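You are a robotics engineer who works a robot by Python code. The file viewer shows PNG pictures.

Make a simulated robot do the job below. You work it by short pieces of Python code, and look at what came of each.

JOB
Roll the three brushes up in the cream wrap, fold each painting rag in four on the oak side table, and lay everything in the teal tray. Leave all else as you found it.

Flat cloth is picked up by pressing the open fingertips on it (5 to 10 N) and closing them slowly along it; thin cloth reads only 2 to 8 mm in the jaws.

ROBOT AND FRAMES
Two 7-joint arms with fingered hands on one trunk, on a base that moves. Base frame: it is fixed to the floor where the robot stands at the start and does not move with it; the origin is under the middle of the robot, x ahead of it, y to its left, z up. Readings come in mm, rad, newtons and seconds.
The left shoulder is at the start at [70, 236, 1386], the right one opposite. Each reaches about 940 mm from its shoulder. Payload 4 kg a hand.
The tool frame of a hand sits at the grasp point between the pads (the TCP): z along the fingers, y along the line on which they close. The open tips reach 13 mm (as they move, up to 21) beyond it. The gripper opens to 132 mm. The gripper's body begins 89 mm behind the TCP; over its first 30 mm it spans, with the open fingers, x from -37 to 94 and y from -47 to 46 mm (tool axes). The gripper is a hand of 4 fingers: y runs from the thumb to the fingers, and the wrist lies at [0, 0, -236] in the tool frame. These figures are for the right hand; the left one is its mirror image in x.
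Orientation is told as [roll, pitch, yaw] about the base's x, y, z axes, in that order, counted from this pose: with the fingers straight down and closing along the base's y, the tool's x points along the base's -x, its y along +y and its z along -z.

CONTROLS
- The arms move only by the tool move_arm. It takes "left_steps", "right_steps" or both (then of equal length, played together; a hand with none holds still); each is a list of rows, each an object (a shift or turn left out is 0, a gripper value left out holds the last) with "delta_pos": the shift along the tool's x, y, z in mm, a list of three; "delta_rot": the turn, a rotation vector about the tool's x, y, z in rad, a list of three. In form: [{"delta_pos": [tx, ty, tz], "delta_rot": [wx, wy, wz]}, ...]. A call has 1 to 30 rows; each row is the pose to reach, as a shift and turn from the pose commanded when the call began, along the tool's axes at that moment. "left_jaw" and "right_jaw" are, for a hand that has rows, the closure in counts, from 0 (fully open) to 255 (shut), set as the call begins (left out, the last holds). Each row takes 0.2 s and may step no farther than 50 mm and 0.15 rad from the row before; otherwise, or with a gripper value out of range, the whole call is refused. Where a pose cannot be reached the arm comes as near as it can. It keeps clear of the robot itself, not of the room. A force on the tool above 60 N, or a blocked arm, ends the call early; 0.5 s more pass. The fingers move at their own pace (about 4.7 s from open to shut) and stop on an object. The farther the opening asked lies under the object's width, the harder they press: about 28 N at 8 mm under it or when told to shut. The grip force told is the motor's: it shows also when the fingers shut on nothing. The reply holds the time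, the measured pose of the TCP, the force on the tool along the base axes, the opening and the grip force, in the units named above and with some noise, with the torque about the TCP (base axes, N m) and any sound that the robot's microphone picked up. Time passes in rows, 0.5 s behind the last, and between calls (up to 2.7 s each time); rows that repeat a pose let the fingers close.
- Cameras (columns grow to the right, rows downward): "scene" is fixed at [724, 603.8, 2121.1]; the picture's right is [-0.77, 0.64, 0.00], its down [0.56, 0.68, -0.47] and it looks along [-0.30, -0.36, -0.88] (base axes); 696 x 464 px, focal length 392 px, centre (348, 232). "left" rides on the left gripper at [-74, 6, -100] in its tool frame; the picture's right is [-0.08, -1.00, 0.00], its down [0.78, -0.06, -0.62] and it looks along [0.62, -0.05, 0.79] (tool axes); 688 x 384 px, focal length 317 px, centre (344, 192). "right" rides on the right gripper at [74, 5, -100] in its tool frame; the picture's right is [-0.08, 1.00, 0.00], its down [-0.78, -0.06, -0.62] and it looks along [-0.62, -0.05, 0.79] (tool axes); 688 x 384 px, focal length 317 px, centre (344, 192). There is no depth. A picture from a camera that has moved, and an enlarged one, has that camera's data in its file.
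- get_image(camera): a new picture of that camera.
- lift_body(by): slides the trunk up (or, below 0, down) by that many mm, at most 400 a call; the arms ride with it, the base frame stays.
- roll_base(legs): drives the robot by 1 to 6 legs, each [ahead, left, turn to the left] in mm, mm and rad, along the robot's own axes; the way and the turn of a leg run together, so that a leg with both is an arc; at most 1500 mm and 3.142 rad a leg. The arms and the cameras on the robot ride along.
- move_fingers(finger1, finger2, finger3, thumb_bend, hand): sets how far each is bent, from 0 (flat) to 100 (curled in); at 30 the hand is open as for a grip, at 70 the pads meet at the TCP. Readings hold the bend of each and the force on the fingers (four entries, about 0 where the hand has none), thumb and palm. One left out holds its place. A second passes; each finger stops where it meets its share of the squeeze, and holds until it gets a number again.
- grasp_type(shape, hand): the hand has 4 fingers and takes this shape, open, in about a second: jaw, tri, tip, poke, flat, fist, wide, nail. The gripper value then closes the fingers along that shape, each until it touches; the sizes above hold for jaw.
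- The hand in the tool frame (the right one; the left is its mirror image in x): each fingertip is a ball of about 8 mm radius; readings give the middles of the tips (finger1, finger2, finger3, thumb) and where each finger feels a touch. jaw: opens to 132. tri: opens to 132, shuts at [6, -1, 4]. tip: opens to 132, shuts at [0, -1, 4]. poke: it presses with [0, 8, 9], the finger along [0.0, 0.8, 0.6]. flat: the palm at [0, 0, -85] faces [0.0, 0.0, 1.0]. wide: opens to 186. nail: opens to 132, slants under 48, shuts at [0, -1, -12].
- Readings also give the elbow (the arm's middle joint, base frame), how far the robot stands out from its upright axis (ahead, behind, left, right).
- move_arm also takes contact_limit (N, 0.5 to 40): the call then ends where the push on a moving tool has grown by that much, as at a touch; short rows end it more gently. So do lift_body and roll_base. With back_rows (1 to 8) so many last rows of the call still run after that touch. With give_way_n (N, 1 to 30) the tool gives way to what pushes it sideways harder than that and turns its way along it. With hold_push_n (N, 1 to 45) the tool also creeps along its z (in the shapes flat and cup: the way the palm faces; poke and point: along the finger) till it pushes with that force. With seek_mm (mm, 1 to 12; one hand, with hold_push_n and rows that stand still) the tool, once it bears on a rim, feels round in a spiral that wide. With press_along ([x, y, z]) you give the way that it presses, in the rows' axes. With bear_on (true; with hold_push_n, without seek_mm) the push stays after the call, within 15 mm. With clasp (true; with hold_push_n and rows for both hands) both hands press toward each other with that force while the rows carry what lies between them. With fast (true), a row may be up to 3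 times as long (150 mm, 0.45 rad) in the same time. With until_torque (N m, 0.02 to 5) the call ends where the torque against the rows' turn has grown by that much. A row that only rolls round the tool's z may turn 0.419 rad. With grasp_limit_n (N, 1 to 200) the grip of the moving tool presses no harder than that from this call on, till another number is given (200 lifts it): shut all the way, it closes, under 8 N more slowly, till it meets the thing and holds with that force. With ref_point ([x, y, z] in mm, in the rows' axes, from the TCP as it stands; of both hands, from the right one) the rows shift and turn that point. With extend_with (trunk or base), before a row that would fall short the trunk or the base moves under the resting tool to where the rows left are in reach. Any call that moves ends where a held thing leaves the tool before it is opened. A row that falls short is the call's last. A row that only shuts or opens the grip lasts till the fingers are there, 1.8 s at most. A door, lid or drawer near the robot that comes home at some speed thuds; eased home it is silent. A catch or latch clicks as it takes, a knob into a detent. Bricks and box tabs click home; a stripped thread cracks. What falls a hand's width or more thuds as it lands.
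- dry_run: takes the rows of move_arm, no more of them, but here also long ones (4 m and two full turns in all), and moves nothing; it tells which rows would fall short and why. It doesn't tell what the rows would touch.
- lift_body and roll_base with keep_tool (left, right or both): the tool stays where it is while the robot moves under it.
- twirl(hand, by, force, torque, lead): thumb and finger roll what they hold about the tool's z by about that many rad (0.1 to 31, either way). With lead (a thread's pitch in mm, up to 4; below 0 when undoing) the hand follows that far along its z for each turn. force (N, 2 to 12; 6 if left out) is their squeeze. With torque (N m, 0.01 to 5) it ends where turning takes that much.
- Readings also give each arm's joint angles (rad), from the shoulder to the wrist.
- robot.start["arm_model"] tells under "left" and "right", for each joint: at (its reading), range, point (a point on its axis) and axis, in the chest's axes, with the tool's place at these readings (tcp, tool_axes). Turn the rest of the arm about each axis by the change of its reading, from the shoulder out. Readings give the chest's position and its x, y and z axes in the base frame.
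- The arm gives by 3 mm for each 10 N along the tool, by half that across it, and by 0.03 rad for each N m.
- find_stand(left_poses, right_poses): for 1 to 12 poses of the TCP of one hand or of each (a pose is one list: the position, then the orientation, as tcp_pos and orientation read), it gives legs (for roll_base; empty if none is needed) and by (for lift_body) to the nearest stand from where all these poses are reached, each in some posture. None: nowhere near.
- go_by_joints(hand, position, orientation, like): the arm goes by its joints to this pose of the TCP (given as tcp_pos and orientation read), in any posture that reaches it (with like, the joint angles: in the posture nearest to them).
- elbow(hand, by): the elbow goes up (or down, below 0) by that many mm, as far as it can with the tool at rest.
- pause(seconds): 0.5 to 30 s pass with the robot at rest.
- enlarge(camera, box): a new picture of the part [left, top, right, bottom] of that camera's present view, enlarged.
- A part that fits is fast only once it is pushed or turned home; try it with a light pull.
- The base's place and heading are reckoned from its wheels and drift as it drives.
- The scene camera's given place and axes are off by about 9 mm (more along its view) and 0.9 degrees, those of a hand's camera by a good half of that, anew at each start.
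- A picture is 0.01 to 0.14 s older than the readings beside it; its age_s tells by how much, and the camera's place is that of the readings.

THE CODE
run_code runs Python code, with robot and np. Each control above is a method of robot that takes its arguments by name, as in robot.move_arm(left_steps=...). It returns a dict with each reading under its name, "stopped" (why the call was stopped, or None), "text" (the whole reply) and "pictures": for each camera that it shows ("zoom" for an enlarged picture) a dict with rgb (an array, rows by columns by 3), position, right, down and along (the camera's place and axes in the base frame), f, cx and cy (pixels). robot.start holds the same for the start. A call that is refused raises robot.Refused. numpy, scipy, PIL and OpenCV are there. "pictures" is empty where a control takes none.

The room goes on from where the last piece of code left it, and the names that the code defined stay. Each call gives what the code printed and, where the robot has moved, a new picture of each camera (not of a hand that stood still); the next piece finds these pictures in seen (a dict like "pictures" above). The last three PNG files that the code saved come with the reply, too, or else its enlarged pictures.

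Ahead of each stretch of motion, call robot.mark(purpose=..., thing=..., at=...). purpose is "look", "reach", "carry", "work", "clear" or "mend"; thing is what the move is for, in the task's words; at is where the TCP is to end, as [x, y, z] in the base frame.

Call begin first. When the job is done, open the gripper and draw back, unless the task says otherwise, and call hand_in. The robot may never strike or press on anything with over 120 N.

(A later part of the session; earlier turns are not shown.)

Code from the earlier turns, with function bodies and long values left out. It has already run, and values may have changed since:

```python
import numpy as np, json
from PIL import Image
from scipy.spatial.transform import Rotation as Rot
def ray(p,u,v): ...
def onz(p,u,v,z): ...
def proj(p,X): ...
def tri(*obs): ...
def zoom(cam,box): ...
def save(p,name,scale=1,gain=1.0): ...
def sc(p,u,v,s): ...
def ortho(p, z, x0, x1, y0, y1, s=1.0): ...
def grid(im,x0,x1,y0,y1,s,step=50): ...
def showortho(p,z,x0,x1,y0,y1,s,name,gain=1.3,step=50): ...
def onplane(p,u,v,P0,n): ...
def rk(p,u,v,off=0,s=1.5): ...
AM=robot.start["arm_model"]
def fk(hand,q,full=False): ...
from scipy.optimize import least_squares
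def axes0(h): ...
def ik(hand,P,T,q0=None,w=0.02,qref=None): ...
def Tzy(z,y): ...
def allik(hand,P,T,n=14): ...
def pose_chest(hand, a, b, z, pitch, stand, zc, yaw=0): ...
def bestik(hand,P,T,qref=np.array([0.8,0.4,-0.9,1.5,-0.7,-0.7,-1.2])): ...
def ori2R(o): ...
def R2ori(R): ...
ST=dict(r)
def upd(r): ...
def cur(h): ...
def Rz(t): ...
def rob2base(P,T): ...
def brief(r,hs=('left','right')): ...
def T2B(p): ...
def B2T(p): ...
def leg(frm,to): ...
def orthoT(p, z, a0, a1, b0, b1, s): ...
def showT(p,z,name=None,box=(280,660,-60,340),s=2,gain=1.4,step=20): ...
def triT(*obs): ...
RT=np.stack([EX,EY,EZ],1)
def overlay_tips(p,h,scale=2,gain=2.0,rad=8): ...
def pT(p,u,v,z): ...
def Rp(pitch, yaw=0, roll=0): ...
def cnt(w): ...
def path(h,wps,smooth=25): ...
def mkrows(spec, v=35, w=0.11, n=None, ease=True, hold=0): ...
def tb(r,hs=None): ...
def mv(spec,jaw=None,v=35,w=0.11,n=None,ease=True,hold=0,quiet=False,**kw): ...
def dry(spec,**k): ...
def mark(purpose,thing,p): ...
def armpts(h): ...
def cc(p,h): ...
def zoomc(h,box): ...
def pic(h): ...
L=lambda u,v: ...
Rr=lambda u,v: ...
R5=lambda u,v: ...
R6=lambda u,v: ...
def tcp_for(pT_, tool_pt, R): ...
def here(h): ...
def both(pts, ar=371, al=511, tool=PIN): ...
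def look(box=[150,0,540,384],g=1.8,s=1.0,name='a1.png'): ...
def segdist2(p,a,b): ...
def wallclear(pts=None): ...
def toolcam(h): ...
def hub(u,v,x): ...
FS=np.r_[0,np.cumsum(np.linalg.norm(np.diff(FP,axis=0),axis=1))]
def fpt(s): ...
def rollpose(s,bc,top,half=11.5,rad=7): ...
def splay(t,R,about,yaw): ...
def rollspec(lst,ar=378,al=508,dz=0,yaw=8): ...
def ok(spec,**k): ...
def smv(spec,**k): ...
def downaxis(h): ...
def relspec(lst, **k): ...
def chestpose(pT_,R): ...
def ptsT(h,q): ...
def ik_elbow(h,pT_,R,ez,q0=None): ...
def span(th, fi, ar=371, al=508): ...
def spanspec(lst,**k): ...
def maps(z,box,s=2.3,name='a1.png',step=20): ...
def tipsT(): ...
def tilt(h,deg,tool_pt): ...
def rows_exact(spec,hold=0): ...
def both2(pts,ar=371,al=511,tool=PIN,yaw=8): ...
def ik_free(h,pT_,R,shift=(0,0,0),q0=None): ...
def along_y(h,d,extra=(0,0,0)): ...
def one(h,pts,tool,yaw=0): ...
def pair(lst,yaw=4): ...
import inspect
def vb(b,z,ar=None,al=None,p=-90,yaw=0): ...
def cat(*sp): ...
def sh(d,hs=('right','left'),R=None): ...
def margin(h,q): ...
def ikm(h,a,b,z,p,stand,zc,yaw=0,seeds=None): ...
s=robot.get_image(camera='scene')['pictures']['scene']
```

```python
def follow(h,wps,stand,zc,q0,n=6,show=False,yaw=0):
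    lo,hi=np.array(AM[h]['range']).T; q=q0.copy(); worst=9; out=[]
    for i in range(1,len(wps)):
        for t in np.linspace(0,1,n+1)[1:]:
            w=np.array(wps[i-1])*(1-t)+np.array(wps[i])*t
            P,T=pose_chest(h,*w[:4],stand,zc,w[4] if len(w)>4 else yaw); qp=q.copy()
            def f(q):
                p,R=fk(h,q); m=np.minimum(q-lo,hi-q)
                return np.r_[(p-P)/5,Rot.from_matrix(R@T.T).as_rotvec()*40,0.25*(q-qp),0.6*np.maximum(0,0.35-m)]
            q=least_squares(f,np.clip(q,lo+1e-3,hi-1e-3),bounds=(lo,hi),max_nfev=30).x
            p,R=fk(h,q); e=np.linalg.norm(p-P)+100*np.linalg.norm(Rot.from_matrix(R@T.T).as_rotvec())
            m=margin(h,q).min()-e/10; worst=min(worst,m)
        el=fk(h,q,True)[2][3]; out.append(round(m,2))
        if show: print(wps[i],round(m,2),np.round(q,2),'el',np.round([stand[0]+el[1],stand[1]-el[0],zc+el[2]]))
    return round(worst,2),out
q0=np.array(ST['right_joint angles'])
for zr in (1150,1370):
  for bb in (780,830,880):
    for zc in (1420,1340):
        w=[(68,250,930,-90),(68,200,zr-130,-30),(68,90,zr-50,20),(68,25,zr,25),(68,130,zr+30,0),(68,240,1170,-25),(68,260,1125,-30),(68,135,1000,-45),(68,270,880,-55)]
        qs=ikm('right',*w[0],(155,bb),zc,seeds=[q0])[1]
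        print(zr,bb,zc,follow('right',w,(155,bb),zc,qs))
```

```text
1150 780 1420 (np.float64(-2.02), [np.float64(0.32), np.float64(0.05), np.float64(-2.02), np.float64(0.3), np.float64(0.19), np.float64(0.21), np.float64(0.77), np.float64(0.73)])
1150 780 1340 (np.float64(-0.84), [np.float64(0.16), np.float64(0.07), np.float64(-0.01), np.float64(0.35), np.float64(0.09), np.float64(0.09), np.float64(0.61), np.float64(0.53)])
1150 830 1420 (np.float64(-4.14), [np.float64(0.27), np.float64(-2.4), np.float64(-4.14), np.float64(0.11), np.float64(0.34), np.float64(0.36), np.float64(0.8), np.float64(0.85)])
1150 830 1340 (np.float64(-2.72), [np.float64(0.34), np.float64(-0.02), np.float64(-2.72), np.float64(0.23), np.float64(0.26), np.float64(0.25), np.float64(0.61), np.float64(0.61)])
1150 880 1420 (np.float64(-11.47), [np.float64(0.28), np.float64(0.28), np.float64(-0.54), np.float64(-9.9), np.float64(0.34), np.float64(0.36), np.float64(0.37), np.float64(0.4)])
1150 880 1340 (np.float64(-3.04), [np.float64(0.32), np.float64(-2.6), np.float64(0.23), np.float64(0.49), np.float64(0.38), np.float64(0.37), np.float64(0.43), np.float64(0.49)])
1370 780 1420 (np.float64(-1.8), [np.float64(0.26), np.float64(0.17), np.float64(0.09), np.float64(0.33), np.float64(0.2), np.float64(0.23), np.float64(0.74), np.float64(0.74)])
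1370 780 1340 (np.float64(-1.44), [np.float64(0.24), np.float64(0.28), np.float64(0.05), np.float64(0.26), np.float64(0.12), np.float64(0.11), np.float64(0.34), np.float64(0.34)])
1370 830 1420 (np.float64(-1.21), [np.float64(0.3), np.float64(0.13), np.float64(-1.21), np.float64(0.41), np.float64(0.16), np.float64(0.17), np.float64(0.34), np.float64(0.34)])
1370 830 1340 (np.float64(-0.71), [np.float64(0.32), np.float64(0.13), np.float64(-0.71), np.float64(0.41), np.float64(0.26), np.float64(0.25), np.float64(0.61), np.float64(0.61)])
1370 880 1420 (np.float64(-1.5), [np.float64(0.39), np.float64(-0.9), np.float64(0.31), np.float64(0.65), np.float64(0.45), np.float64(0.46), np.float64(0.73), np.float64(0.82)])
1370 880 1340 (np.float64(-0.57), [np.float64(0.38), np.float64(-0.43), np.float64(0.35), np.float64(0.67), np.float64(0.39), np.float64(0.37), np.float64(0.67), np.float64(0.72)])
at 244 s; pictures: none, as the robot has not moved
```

```python
for zr in (1150,1370):
  for bb in (800,850,900):
    for zc in (1340,1260,1180):
        w=[(68,260,1125,-30),(68,240,1170,-25),(68,130,zr+30,0),(68,25,zr,22),(68,80,zr-40,20)]
        qs=ikm('right',*w[0],(155,bb),zc,seeds=[np.array([2.0,0.3,-2.1,2.1,-1.0,-1.0,0.2])])[1]
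        r1=follow('right',w,(155,bb),zc,qs)
        w2=[(68,260,1125,-30),(68,135,1000,-45),(68,270,880,-55)]
        r2=follow('right',w2,(155,bb),zc,qs)
        print(zr,bb,zc,round(margin('right',qs).min(),2),float(r1[0]),np.array(r1[1]),float(r2[0]),np.array(r2[1]))
```

```text
1150 800 1340 0.17 -1.26 [ 0.18 -0.84 -1.26  0.1 ] 0.22 [0.34 0.34]
1150 800 1260 0.12 -0.43 [ 0.15  0.03 -0.43  0.19] 0.2 [0.34 0.34]
1150 800 1180 0.14 -0.2 [ 0.19  0.24 -0.2   0.25] 0.21 [0.34 0.34]
1150 850 1340 0.28 -2.67 [ 0.28  0.14 -2.67 -1.65] 0.31 [0.34 0.34]
1150 850 1260 0.27 -1.8 [ 0.31  0.25 -1.8  -0.52] 0.33 [0.34 0.34]
1150 850 1180 0.29 -0.01 [0.34 0.31 0.09 0.15] 0.34 [0.34 0.35]
1150 900 1340 0.38 -0.0 [0.38 0.09 0.32 0.31] 0.34 [0.35 0.35]
1150 900 1260 0.38 0.05 [0.4  0.22 0.29 0.31] 0.34 [0.34 0.35]
1150 900 1180 0.4 0.14 [0.41 0.3  0.25 0.34] 0.34 [0.34 0.35]
1370 800 1340 0.17 -0.06 [ 0.18  0.32 -0.06  0.24] 0.22 [0.34 0.34]
1370 800 1260 0.12 0.08 [0.15 0.34 0.08 0.18] 0.2 [0.34 0.34]
1370 800 1180 0.14 0.14 [0.19 0.34 0.23 0.37] 0.21 [0.34 0.34]
1370 850 1340 0.28 -0.0 [ 0.28  0.34 -0.    0.24] 0.31 [0.34 0.34]
1370 850 1260 0.27 0.16 [0.31 0.34 0.16 0.29] 0.33 [0.34 0.34]
1370 850 1180 0.29 0.25 [0.34 0.35 0.25 0.34] 0.34 [0.34 0.35]
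1370 900 1340 0.38 0.2 [0.38 0.34 0.24 0.33] 0.34 [0.35 0.35]
1370 900 1260 0.38 0.25 [0.4  0.35 0.25 0.33] 0.34 [0.34 0.35]
1370 900 1180 0.4 0.29 [0.41 0.37 0.29 0.34] 0.34 [0.34 0.35]
at 244 s; pictures: none, as the robot has not moved
```

```python
for bb in (840,880):
  for zc in (1300,1220):
    print('==',bb,zc)
    for zr in (1150,1370):
        w=[(68,260,1125,-30),(68,240,1170,-25),(68,130,zr+30,-5),(68,25,zr,16),(68,80,zr-40,16)]
        qs=ikm('right',*w[0],(155,bb),zc,seeds=[np.array([2.0,0.3,-2.1,2.1,-1.0,-1.0,0.2])])[1]
        r1=follow('right',w,(155,bb),zc,qs); print(' scoop',zr,float(r1[0]),np.array(r1[1]))
    for h,a0 in(('right',368),):
      for yw in (90,-90):
        w=[(a0,270,880,-55,0),(420,240,930,-80,yw/2),(455,205,875,-90,yw),(455,205,1010,-90,yw),(420,200,1000,-75,0),(420,325,880,-55,0),(300,250,1030,-50,0),(90,-10,1000,-55,0),(90,105,885,-55,0)]
        qs=ikm(h,*w[0][:4],(455,bb),zc,seeds=[np.array([1.4,0.3,-1.9,1.8,-1.0,-1.0,-0.2])])[1]
        r1=follow(h,w,(455,bb),zc,qs); print(' fold2',yw,float(r1[0]),np.array(r1[1]))
```

```text
== 840 1300
 scoop 1150 -0.87 [ 0.28  0.27 -0.01  0.16]
 scoop 1370 0.18 [0.28 0.35 0.18 0.2 ]
 fold2 90 0.23 [0.35 0.23 0.28 0.32 0.35 0.4  0.33 0.35]
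 fold2 -90 0.23 [0.32 0.23 0.28 0.33 0.33 0.35 0.33 0.35]
== 840 1220
 scoop 1150 -0.01 [ 0.28  0.32 -0.01  0.14]
 scoop 1370 0.25 [0.28 0.34 0.27 0.34]
 fold2 90 0.25 [0.46 0.27 0.25 0.32 0.34 0.37 0.33 0.35]
 fold2 -90 0.23 [0.33 0.27 0.25 0.33 0.33 0.35 0.33 0.35]
== 880 1300
 scoop 1150 0.03 [0.35 0.25 0.24 0.27]
 scoop 1370 0.24 [0.35 0.37 0.24 0.29]
 fold2 90 -0.37 [ 0.37 -0.31  0.1   0.32  0.42  0.44 -0.37  0.35]
 fold2 -90 -0.37 [ 0.3  -0.31  0.1   0.34  0.33  0.35 -0.37  0.35]
== 880 1220
 scoop 1150 0.13 [0.39 0.31 0.19 0.33]
 scoop 1370 0.29 [0.39 0.38 0.29 0.34]
 fold2 90 -0.09 [ 0.4   0.08  0.    0.32  0.39  0.42 -0.09  0.35]
 fold2 -90 -0.1 [ 0.31  0.08  0.    0.34  0.34  0.35 -0.09  0.35]
at 244 s; pictures: none, as the robot has not moved
```

```python
mark('carry','cream wrap with the brushes',[84,205,975])
r=smv(sh([(0,-12,38),(-5,-50,54)]),v=14)
def goto(a,b,**k):
    frm=ST['robot x, y, heading']; t=T2B([a,b,0]); l=leg(frm,[t[0],t[1],frm[2]])
    r=upd(robot.roll_base(legs=[l],**k)); tb(r); print('base',B2T(ST['robot x, y, heading'][:2]+[0]).round(1),ST['robot x, y, heading'][2]); return r
look(name='a2.png')
```

```text
right t=245.8 T=[371.  207.3 980.1] pitch=-89.6 F=[-2.  -0.3  0. ] w=12.2 g=7.7 ff=[0.1, 0.0, 0.0, 0.0, 0.2, 0.0] q=[ 1.48  0.48 -1.87  1.77 -1.25 -0.15 -0.27] el=[ 116.  293. 1388.]
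left t=245.8 T=[508.8 201.7 980.2] pitch=-90.2 F=[ 1.6  0.2 -0.7] w=12.9 g=7.3 ff=[0.1, 0.0, 0.0, 0.0, 0.1, 0.0] q=[ 1.48  0.2  -1.87  1.56 -1.25 -0.08 -0.24] el=[ 764.  285. 1387.]
at 246 s; pictures: scene, right, left, a2.png
```

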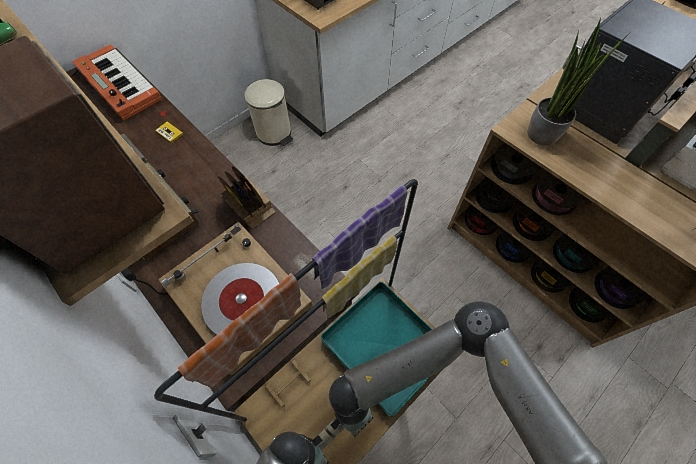

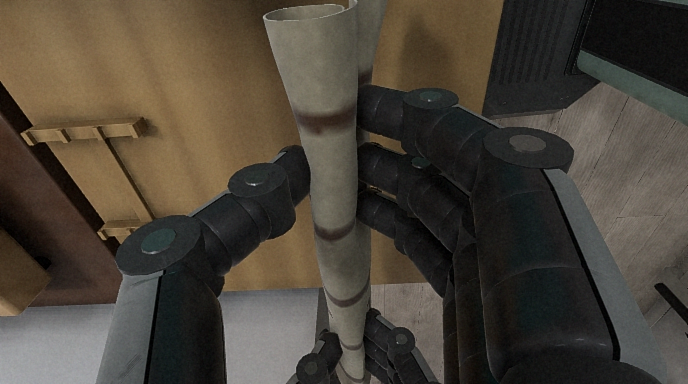

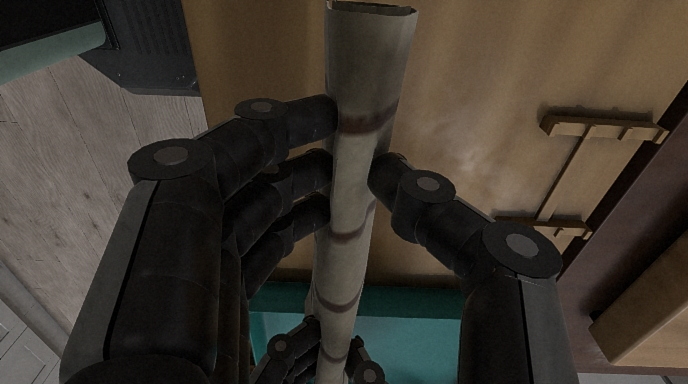

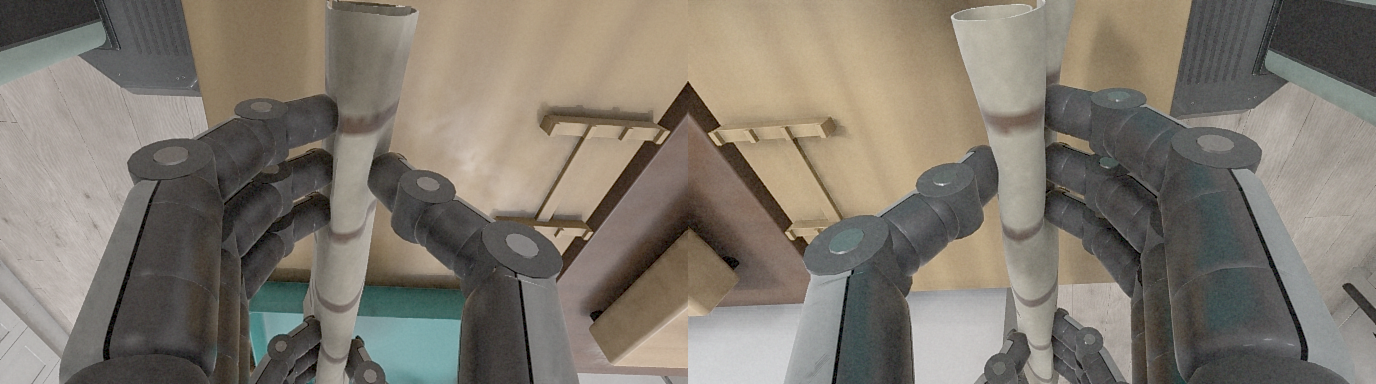

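```python
pl=pic('left'); pr=pic('right')
for u,v in[(280,283),(420,290),(280,312),(420,318)]: print((u,v),pT(pl,u,v,861),pT(pl,u,v,889))
print('ends',pT(pl,370,12,997),pT(pl,370,12,990),pT(pr,310,18,997),pT(pr,310,18,990))
s=zoom('scene',[250,340,430,464]); save(s,'a3.png',scale=1.5,gain=1.5)
b0=B2T(ST['robot x, y, heading'][:2]+[0])
r=goto(b0[0]-287,b0[1])
maps(889,(-40,340,60,340),s=1.8)
```

```text
(280, 283) [272.5 257.6 861. ] [311.8 251.1 889. ]
(420, 290) [272.3  95.9 861. ] [311.7 110.  889. ]
(280, 312) [212.4 260.6 861. ] [259.3 253.7 889. ]
(420, 318) [213.2  82.6 861. ] [260.1  98.4 889. ]
ends [569.6 200.  997. ] [568.6 199.4 990. ] [314.  205.2 997. ] [315.1 204.4 990. ]
left t=249.3 T=[219.  199.5 980.5] pitch=-90.2 F=[ 0.6  0.7 -0.2] w=12.9 g=7.9 ff=[0.0, 0.1, 0.0, 0.0, 0.1, 0.0] q=[ 1.49  0.2  -1.87  1.56 -1.25 -0.08 -0.24] el=[ 475.  284. 1387.]
right t=249.3 T=[ 80.9 205.5 979.8] pitch=-89.5 F=[-1.1 -0.6  0.3] w=12.2 g=7.4 ff=[0.0, 0.0, 0.1, 0.1, 0.3, 0.0] q=[ 1.48  0.49 -1.87  1.77 -1.25 -0.15 -0.27] el=[-173.  291. 1388.]
base [187.1 693.6   0. ] -1.507
at 250 s; pictures: scene, right, left, a3.png, a1.png
```

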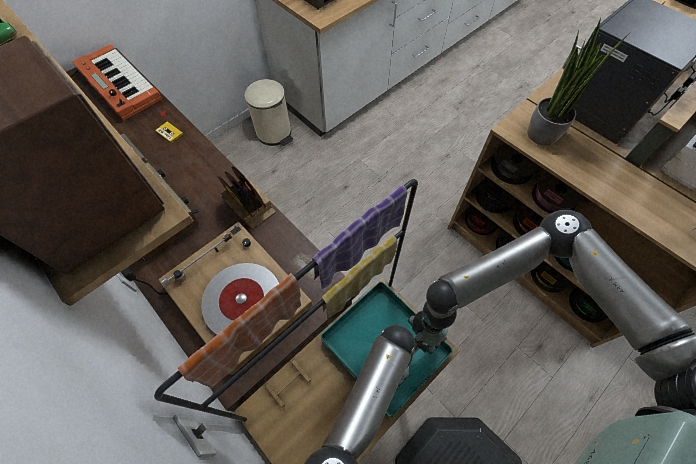

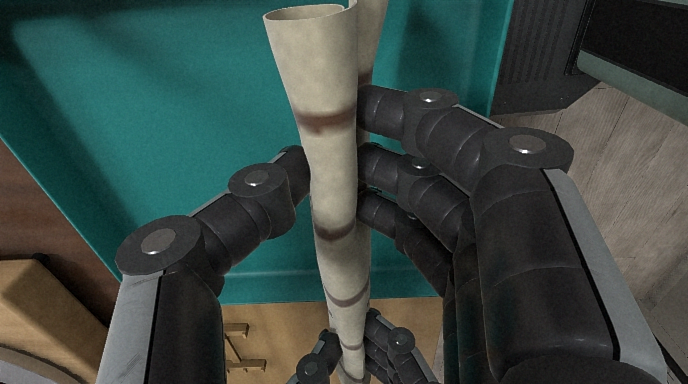

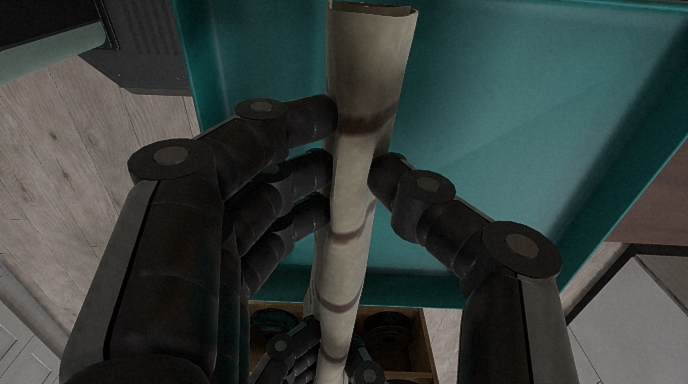

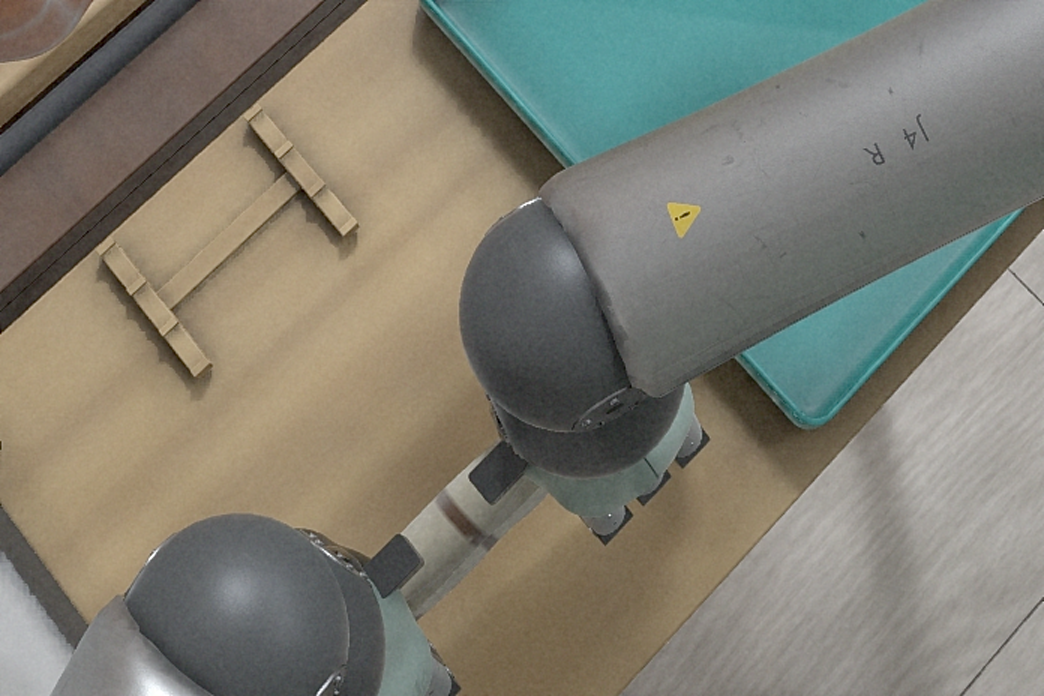

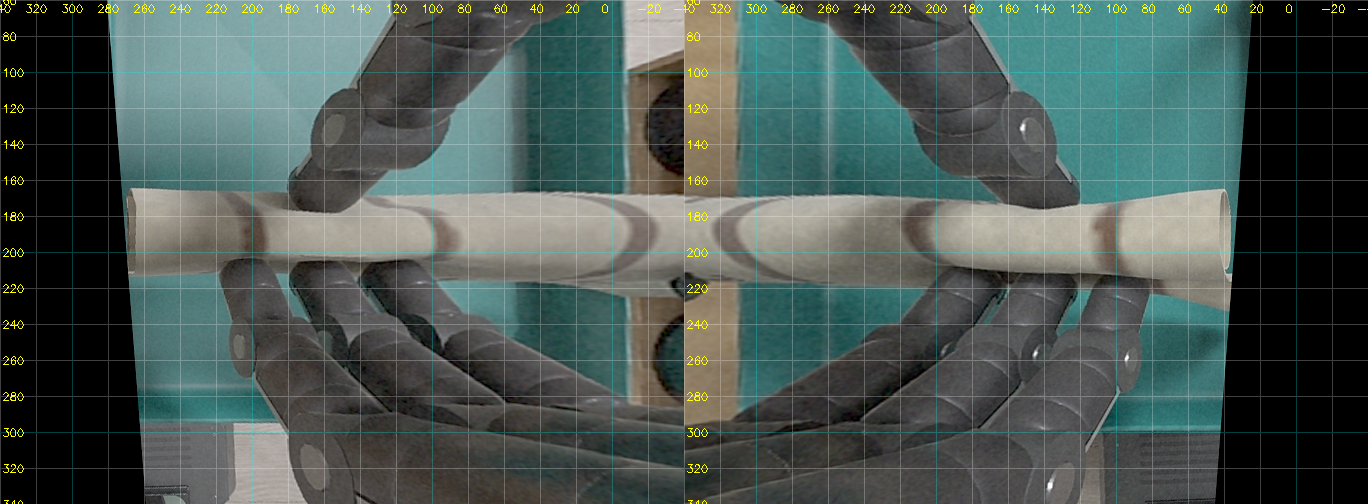

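```python
print(FS); print([np.round(fpt(s),1).tolist() for s in FS])
for p in(-90,-80,-70,-60,-55,-48,-30):
    print(p,[np.round((RT.T@Rp(p)@fpt(s))[1:],1).tolist() for s in FS])
pl,pr=maps(900,(-40,340,-80,160),s=1.8)
pl,pr=maps(864,(-40,340,-80,160),s=1.8,name='a2.png')
```

```text
[ 0.   26.54 59.43]
[[0.0, 19.0, 4.5], [0.0, 37.0, -15.0], [0.0, 48.0, -46.0]]
-90 [[19.0, -4.5], [37.0, 15.0], [48.0, 46.0]]
-80 [[17.9, -7.7], [39.0, 8.3], [55.3, 37.0]]
-70 [[16.3, -10.7], [39.9, 1.4], [60.8, 26.8]]
-60 [[14.2, -13.4], [39.5, -5.5], [64.6, 15.8]]
-55 [[13.0, -14.6], [38.9, -8.9], [65.7, 10.1]]
-48 [[11.1, -16.1], [37.5, -13.6], [66.5, 2.1]]
-30 [[5.6, -18.7], [31.5, -24.5], [63.8, -18.6]]
at 250 s; pictures: a1.png, a2.png
```

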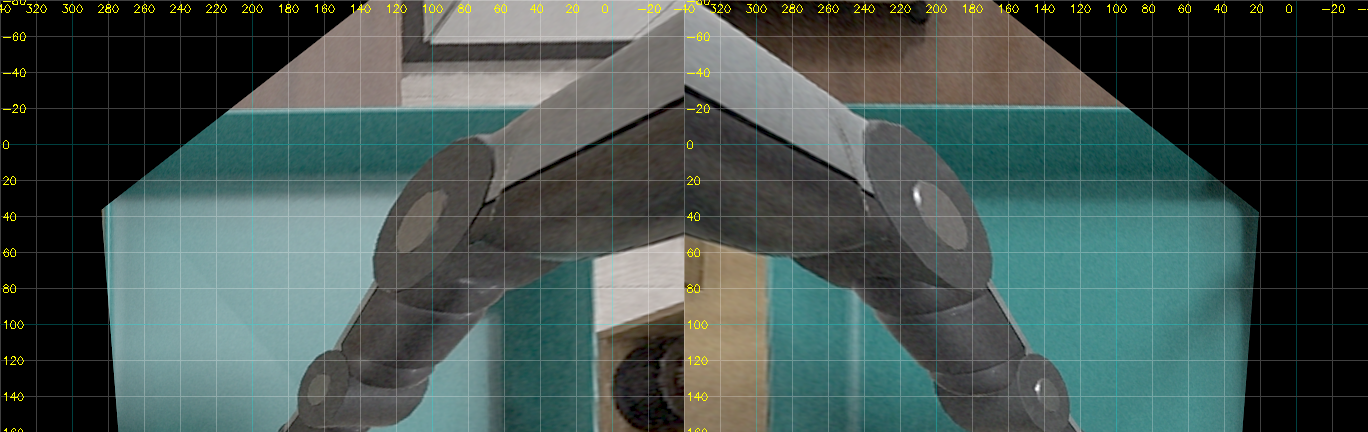

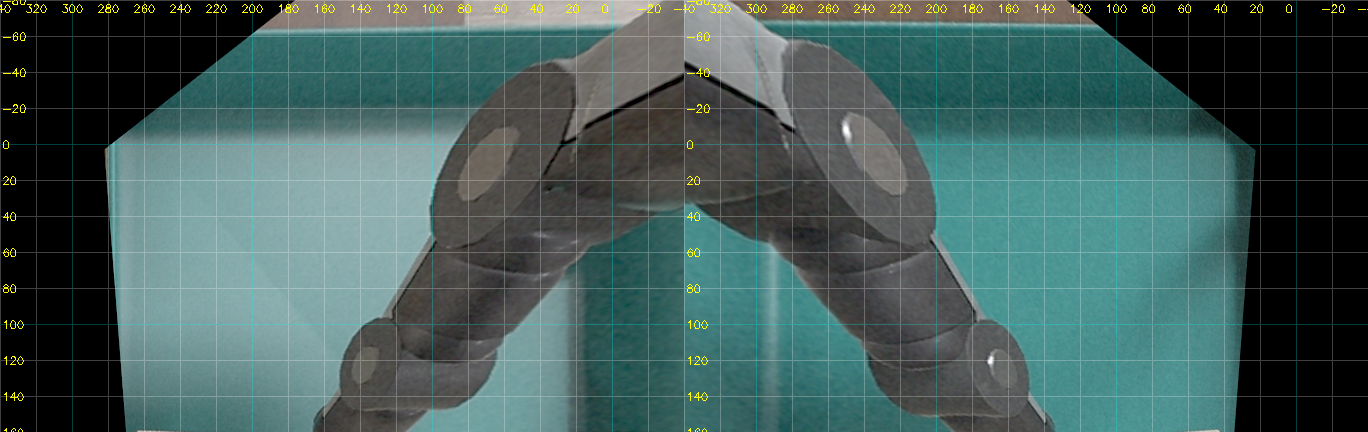

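```python
for s_ in (2,12,22,32,42,52):
    t,R=rollpose(s_,100,880); z=RT.T@R[:,2]
    print(s_,t.round(1),round(np.degrees(np.arctan2(z[2],-z[1])),1),[np.round((t+RT.T@R@fpt(x))[1:],1).tolist() for x in FS])
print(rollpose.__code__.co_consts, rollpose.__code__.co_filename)
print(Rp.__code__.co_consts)
```

```text
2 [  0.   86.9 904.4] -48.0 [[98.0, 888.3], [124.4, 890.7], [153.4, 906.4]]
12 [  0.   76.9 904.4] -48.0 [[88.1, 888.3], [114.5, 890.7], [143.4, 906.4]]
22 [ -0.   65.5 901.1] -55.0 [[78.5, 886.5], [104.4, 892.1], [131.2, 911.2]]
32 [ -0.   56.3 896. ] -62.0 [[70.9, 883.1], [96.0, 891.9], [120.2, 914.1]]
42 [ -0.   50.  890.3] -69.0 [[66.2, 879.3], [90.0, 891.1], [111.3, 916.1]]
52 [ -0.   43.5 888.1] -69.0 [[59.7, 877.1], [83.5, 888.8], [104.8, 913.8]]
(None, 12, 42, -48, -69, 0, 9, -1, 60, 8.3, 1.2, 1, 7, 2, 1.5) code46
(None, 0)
at 250 s; pictures: none, as the robot has not moved
```

```python
PR0=B2T(cur('right')[0]); PL0=B2T(cur('left')[0]); DL=PL0-PR0; print(DL)
def pair(pts,da=0,DL_=None):
    D=DL if DL_ is None else DL_
    return {'right':[(np.array([PR0[0]+da,b,z]),Rp(p)) for b,z,p in pts],'left':[(np.array([PR0[0]+da,b,z])+D,Rp(p)) for b,z,p in pts]}
mark('carry','cream wrap with the brushes',[82,100,888])
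sp=pair([(120,982,-78),(30,976,-65),(8,966,-62),(6,954,-62),(30,939,-64),(50,926,-67)],da=1.5)
print(ok(sp,v=22,w=0.08))
r=smv(sp,v=22,w=0.08)
look(name='a2.png')
```

```text
[138.07  -5.97   0.7 ]
True
right t=253.5 T=[ 82.9  50.4 926.5] pitch=-66.9 F=[ 0.4 -0.2  0.1] w=12.2 g=7.6 ff=[0.1, 0.0, 0.0, 0.0, 0.3, 0.0] q=[ 1.39  0.39 -1.96  1.42 -0.88 -0.45 -0.57] el=[-144.  286. 1354.]
left t=253.5 T=[220.8  44.3 926.4] pitch=-67.1 F=[-1.   0.2 -0.5] w=12.6 g=7.6 ff=[0.0, 0.0, 0.0, 0.0, 0.1, 0.0] q=[ 1.41  0.11 -2.02  1.21 -0.89 -0.36 -0.49] el=[ 444.  286. 1355.]
   > right_touch: [-, -, -, [0.0, -8.6, 3.9]]
at 254 s; pictures: scene, right, left, a2.png
```

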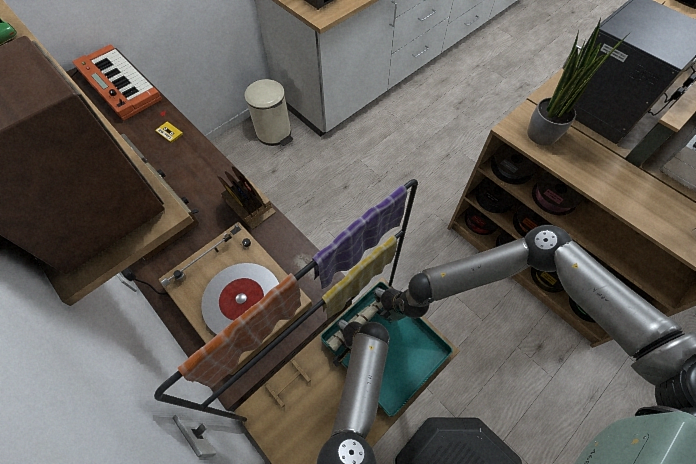

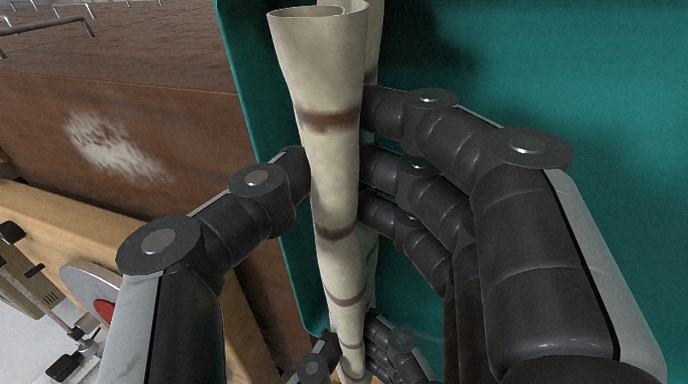

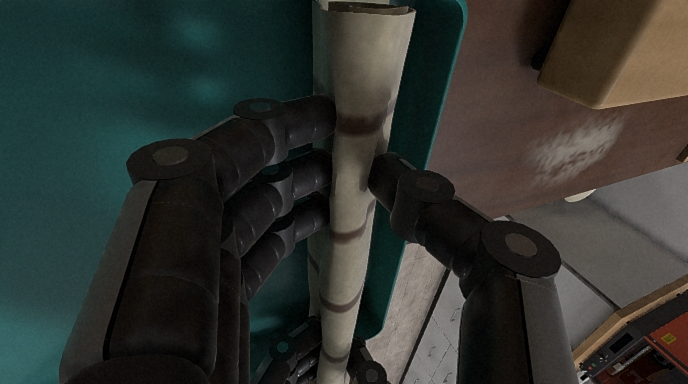

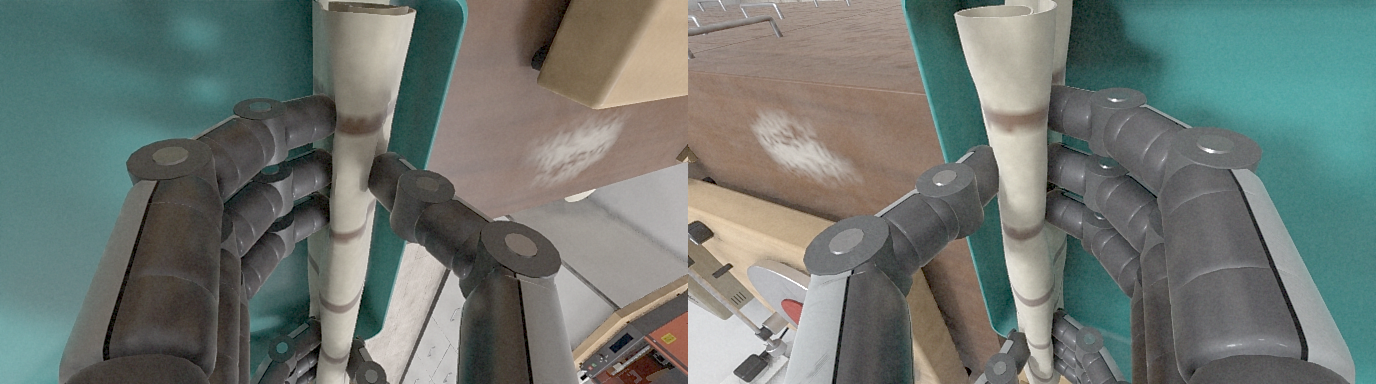

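```python
sp=pair([(72,912,-70),(96,896,-75)],da=1.5)
r=smv(sp,v=10,w=0.08)
look(name='a2.png')
```

```text
right t=255.4 T=[ 83.2  95.6 895.9] pitch=-74.9 F=[-0.3 -0.2  0.6] w=12.2 g=7.0 ff=[0.0, 0.0, 0.0, 0.0, 0.4, 0.0] q=[ 1.35  0.38 -1.97  1.42 -0.93 -0.36 -0.53] el=[-140.  288. 1342.]
left t=255.4 T=[220.7  89.2 896.4] pitch=-75.0 F=[-0.1  0.  -0.7] w=12.6 g=7.6 ff=[0.0, 0.0, 0.1, 0.0, 0.1, 0.0] q=[ 1.36  0.1  -2.    1.2  -0.96 -0.28 -0.48] el=[ 439.  289. 1339.]
   > right_touch: [-, -, -, [0.1, -9.1, 5.7]]
at 255 s; pictures: scene, right, left, a2.png
```

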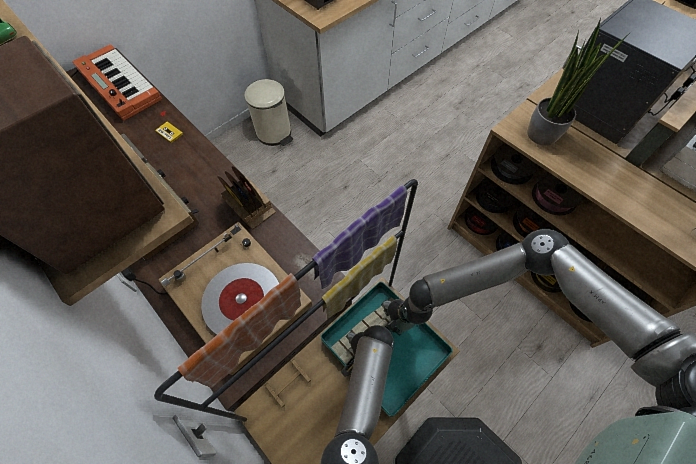

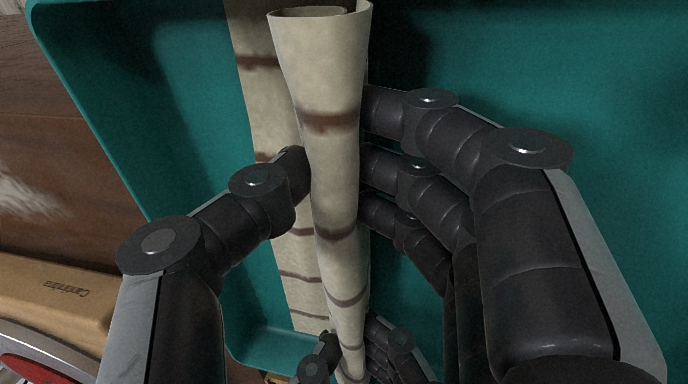

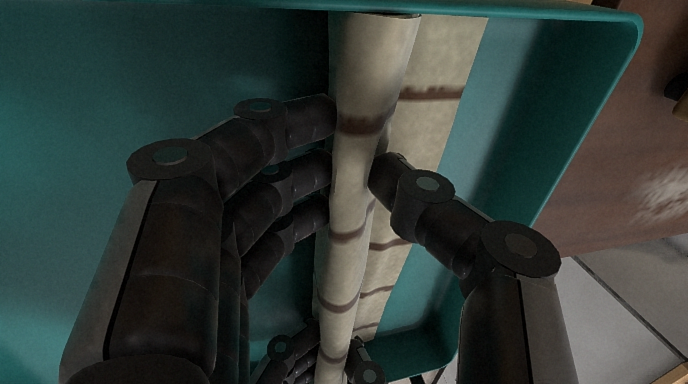

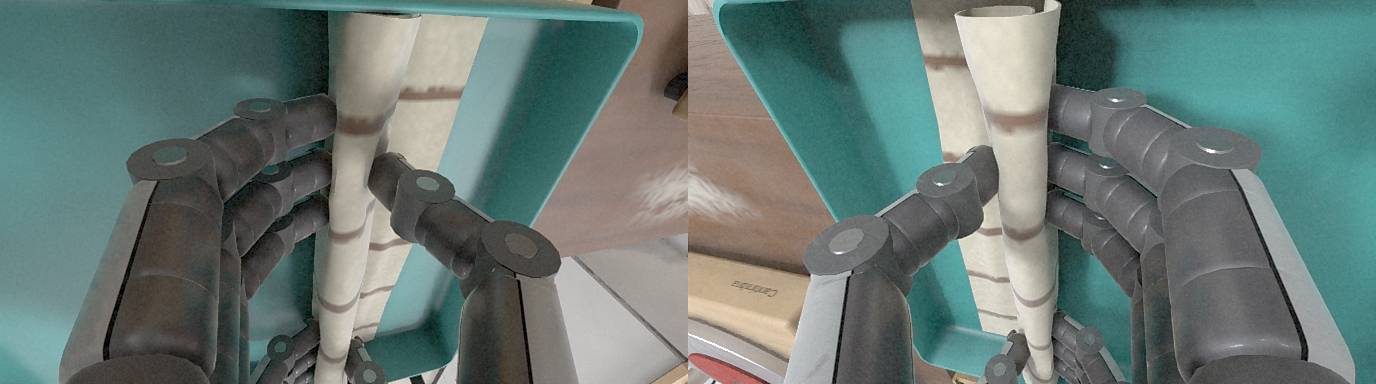

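```python
pl,pr=pic('left'),pic('right')
print('cam',B2T(pl['position']).round(1),B2T(pr['position']).round(1))
for z in(895,900,905): print(z,'left rim inner',pT(pl,450,15,z),pT(pl,200,8,z),' back rim',pT(pl,600,130,z),pT(pr,75,100,z),'right rim',pT(pl,420,378,z),'left rim by R',pT(pr,290,378,z))
print('tail L',pT(pl,487,17,865),pT(pl,440,160,865),pT(pl,372,340,865))
print('tail R',pT(pr,224,2,865),pT(pr,255,160,865),pT(pr,294,331,865))
Image.fromarray(np.hstack([np.clip(255*(zoomc(h,b)['rgb']/255.)**(1/1.8),0,255).astype(np.uint8) for h,b in(('left',[300,0,520,123]),('right',[190,0,410,123]))])).save('a2.png')
```

```text
cam [292.7 121.2 992.9] [ 12.3 128.8 993.9]
895 left rim inner [278.7  60.1 895. ] [277.5 131.7 895. ]  back rim [234.8 -33.6 895. ] [ 57.7 -25.3 895. ] right rim [-17.3  -3.7 895. ] left rim by R [320.9  25.4 895. ]
900 left rim inner [279.4  63.2 900. ] [278.3 131.1 900. ]  back rim [237.7 -25.7 900. ] [ 55.4 -17.6 900. ] right rim [ -1.5   2.7 900. ] left rim by R [305.3  30.6 900. ]
905 left rim inner [280.1  66.4 905. ] [279.1 130.6 905. ]  back rim [240.7 -17.8 905. ] [ 53.1  -9.8 905. ] right rim [ 14.4   9.  905. ] left rim by R [289.7  35.8 905. ]
tail L [274.3  23.9 865. ] [204.5  25.1 865. ] [ 13.2  37.6 865. ]
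tail R [ 27.3  43.  865. ] [102.9  35.5 865. ] [293.2  22.4 865. ]
at 255 s; pictures: a2.png
```

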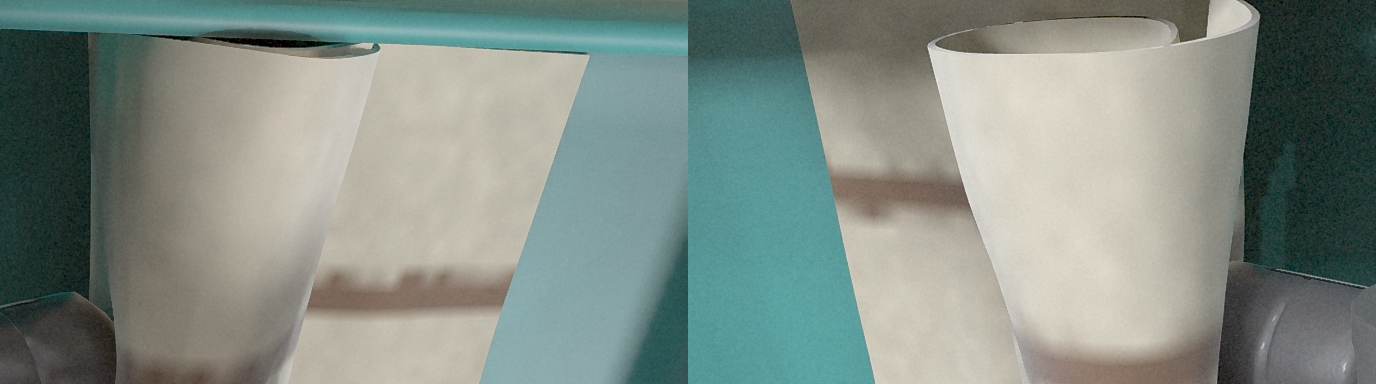

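```python
sp=pair([(108,892,-75),(124,885,-75)],da=-3.0)
sp['left']=[(p+[0,0,1.2],R) for p,R in sp['left']]
r=smv(sp,v=7,contact_limit=3)
look(name='a2.png')
```

```text
right t=257.3 T=[ 78.2 124.1 885.7] pitch=-75.2 F=[ 0.9 -1.3  1.8] w=12.2 g=5.8 ff=[0.0, 0.0, 0.0, 0.1, 0.6, 0.1] q=[ 1.33  0.42 -1.98  1.5  -0.93 -0.42 -0.5 ] el=[-151.  293. 1336.]
left t=257.3 T=[216.  118.6 887.1] pitch=-74.7 F=[-0.4 -0.8  0.8] w=12.6 g=7.1 ff=[0.1, 0.0, 0.0, 0.0, 0.1, 0.1] q=[ 1.34  0.12 -2.    1.3  -0.96 -0.36 -0.42] el=[ 448.  292. 1332.]
   > right_touch: [-, -, -, [-0.4, -11.0, 7.0]]
at 258 s; pictures: scene, right, left, a2.png
```

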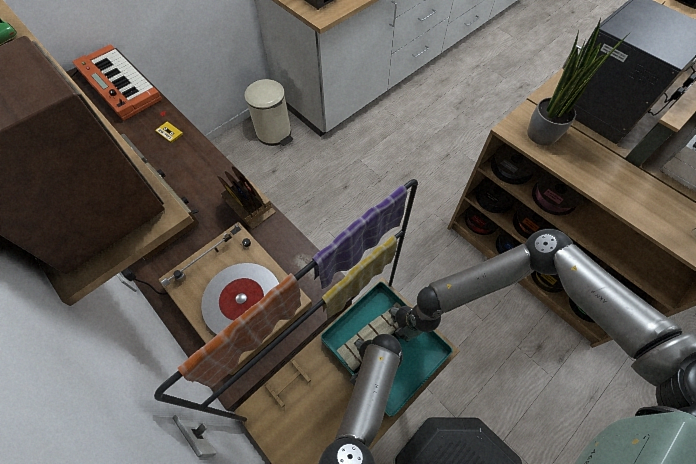

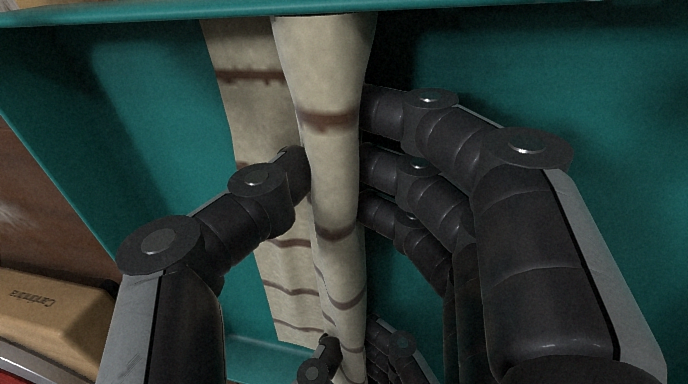

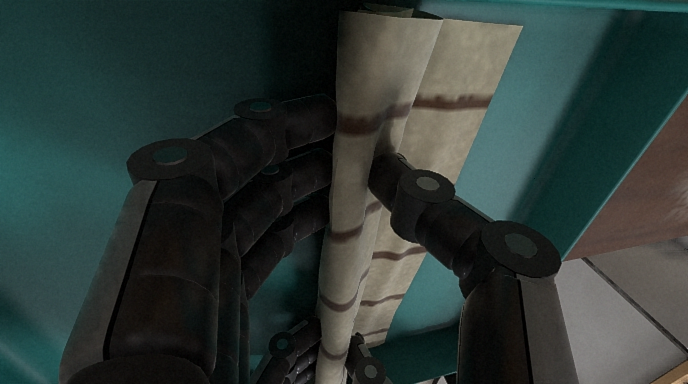

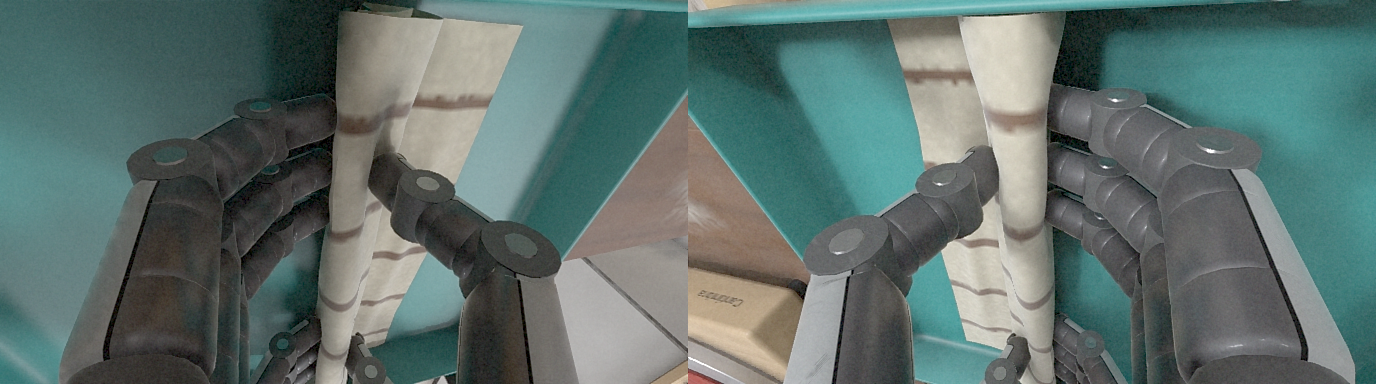

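```python
mark('clear','cream wrap with the brushes',[78,135,920])
cr,cl=B2T(cur('right')[0]),B2T(cur('left')[0])
sp={'right':[(cr+[0,0,2],None),(cr+[0,0,4.5],None),(cr+[0,0,7],None),(cr+[0,0,20],None),(cr+[0,2,38],None)],'left':[(cl+[0,0,2],None),(cl+[0,0,4.5],None),(cl+[0,0,7],None),(cl+[0,0,20],None),(cl+[0,2,38],None)]}
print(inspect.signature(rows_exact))
r=upd(robot.move_arm(**rows_exact(sp),left_jaw=cnt(40),right_jaw=cnt(40))); tb(r)
maps(868,(-10,310,20,200),s=2.1); look(name='a2.png')
```

```text
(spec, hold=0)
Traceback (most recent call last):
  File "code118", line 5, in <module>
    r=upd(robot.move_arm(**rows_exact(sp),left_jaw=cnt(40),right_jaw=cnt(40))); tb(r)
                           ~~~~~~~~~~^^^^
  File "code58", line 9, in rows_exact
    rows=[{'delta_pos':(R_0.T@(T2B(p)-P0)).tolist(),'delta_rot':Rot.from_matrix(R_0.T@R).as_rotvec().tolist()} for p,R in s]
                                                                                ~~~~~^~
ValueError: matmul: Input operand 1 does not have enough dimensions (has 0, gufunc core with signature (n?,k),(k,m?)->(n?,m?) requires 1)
at 258 s; pictures: none, as the robot has not moved
```

```python
def ex(spec,jaw=None,hold=0,check=False,**kw):
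    spec={h:[(p,cur(h)[1] if R is None else R) for p,R in s] for h,s in spec.items()}
    rows=rows_exact(spec,hold)
    if check:
        t=robot.dry_run(**rows)['text']; assert t.startswith('every row'),t
    for h,o in (jaw or {}).items(): kw[h+'_jaw']=cnt(o)
    r=upd(robot.move_arm(**rows,**kw)); tb(r,list(spec)); return r
r=ex(sh([(0,0,1),(0,0,2.5),(0,0,4),(0,0,6),(0,0,10),(0,0,20),(0,1,31),(0,2,38)]),jaw={'left':40,'right':40})
maps(868,(-10,310,20,200),s=2.1); look(name='a2.png')
```

```text
right t=259.6 T=[ 78.2 125.5 923.4] pitch=-75.3 F=[-0.2  0.2  0.4] w=40.0 g=0.1 ff=[0.0, 0.0, 0.1, 0.1, 0.1, 0.1] q=[ 1.39  0.45 -1.94  1.59 -1.01 -0.41 -0.44] el=[-161.  292. 1356.]
left t=259.6 T=[216.4 120.  924.9] pitch=-74.7 F=[ 0.1 -0.1 -0.3] w=40.0 g=0.0 ff=[0.1, 0.1, 0.0, 0.1, 0.0, 0.0] q=[ 1.4   0.16 -1.96  1.4  -1.03 -0.35 -0.37] el=[ 459.  288. 1354.]
at 260 s; pictures: scene, right, left, a1.png, a2.png
```

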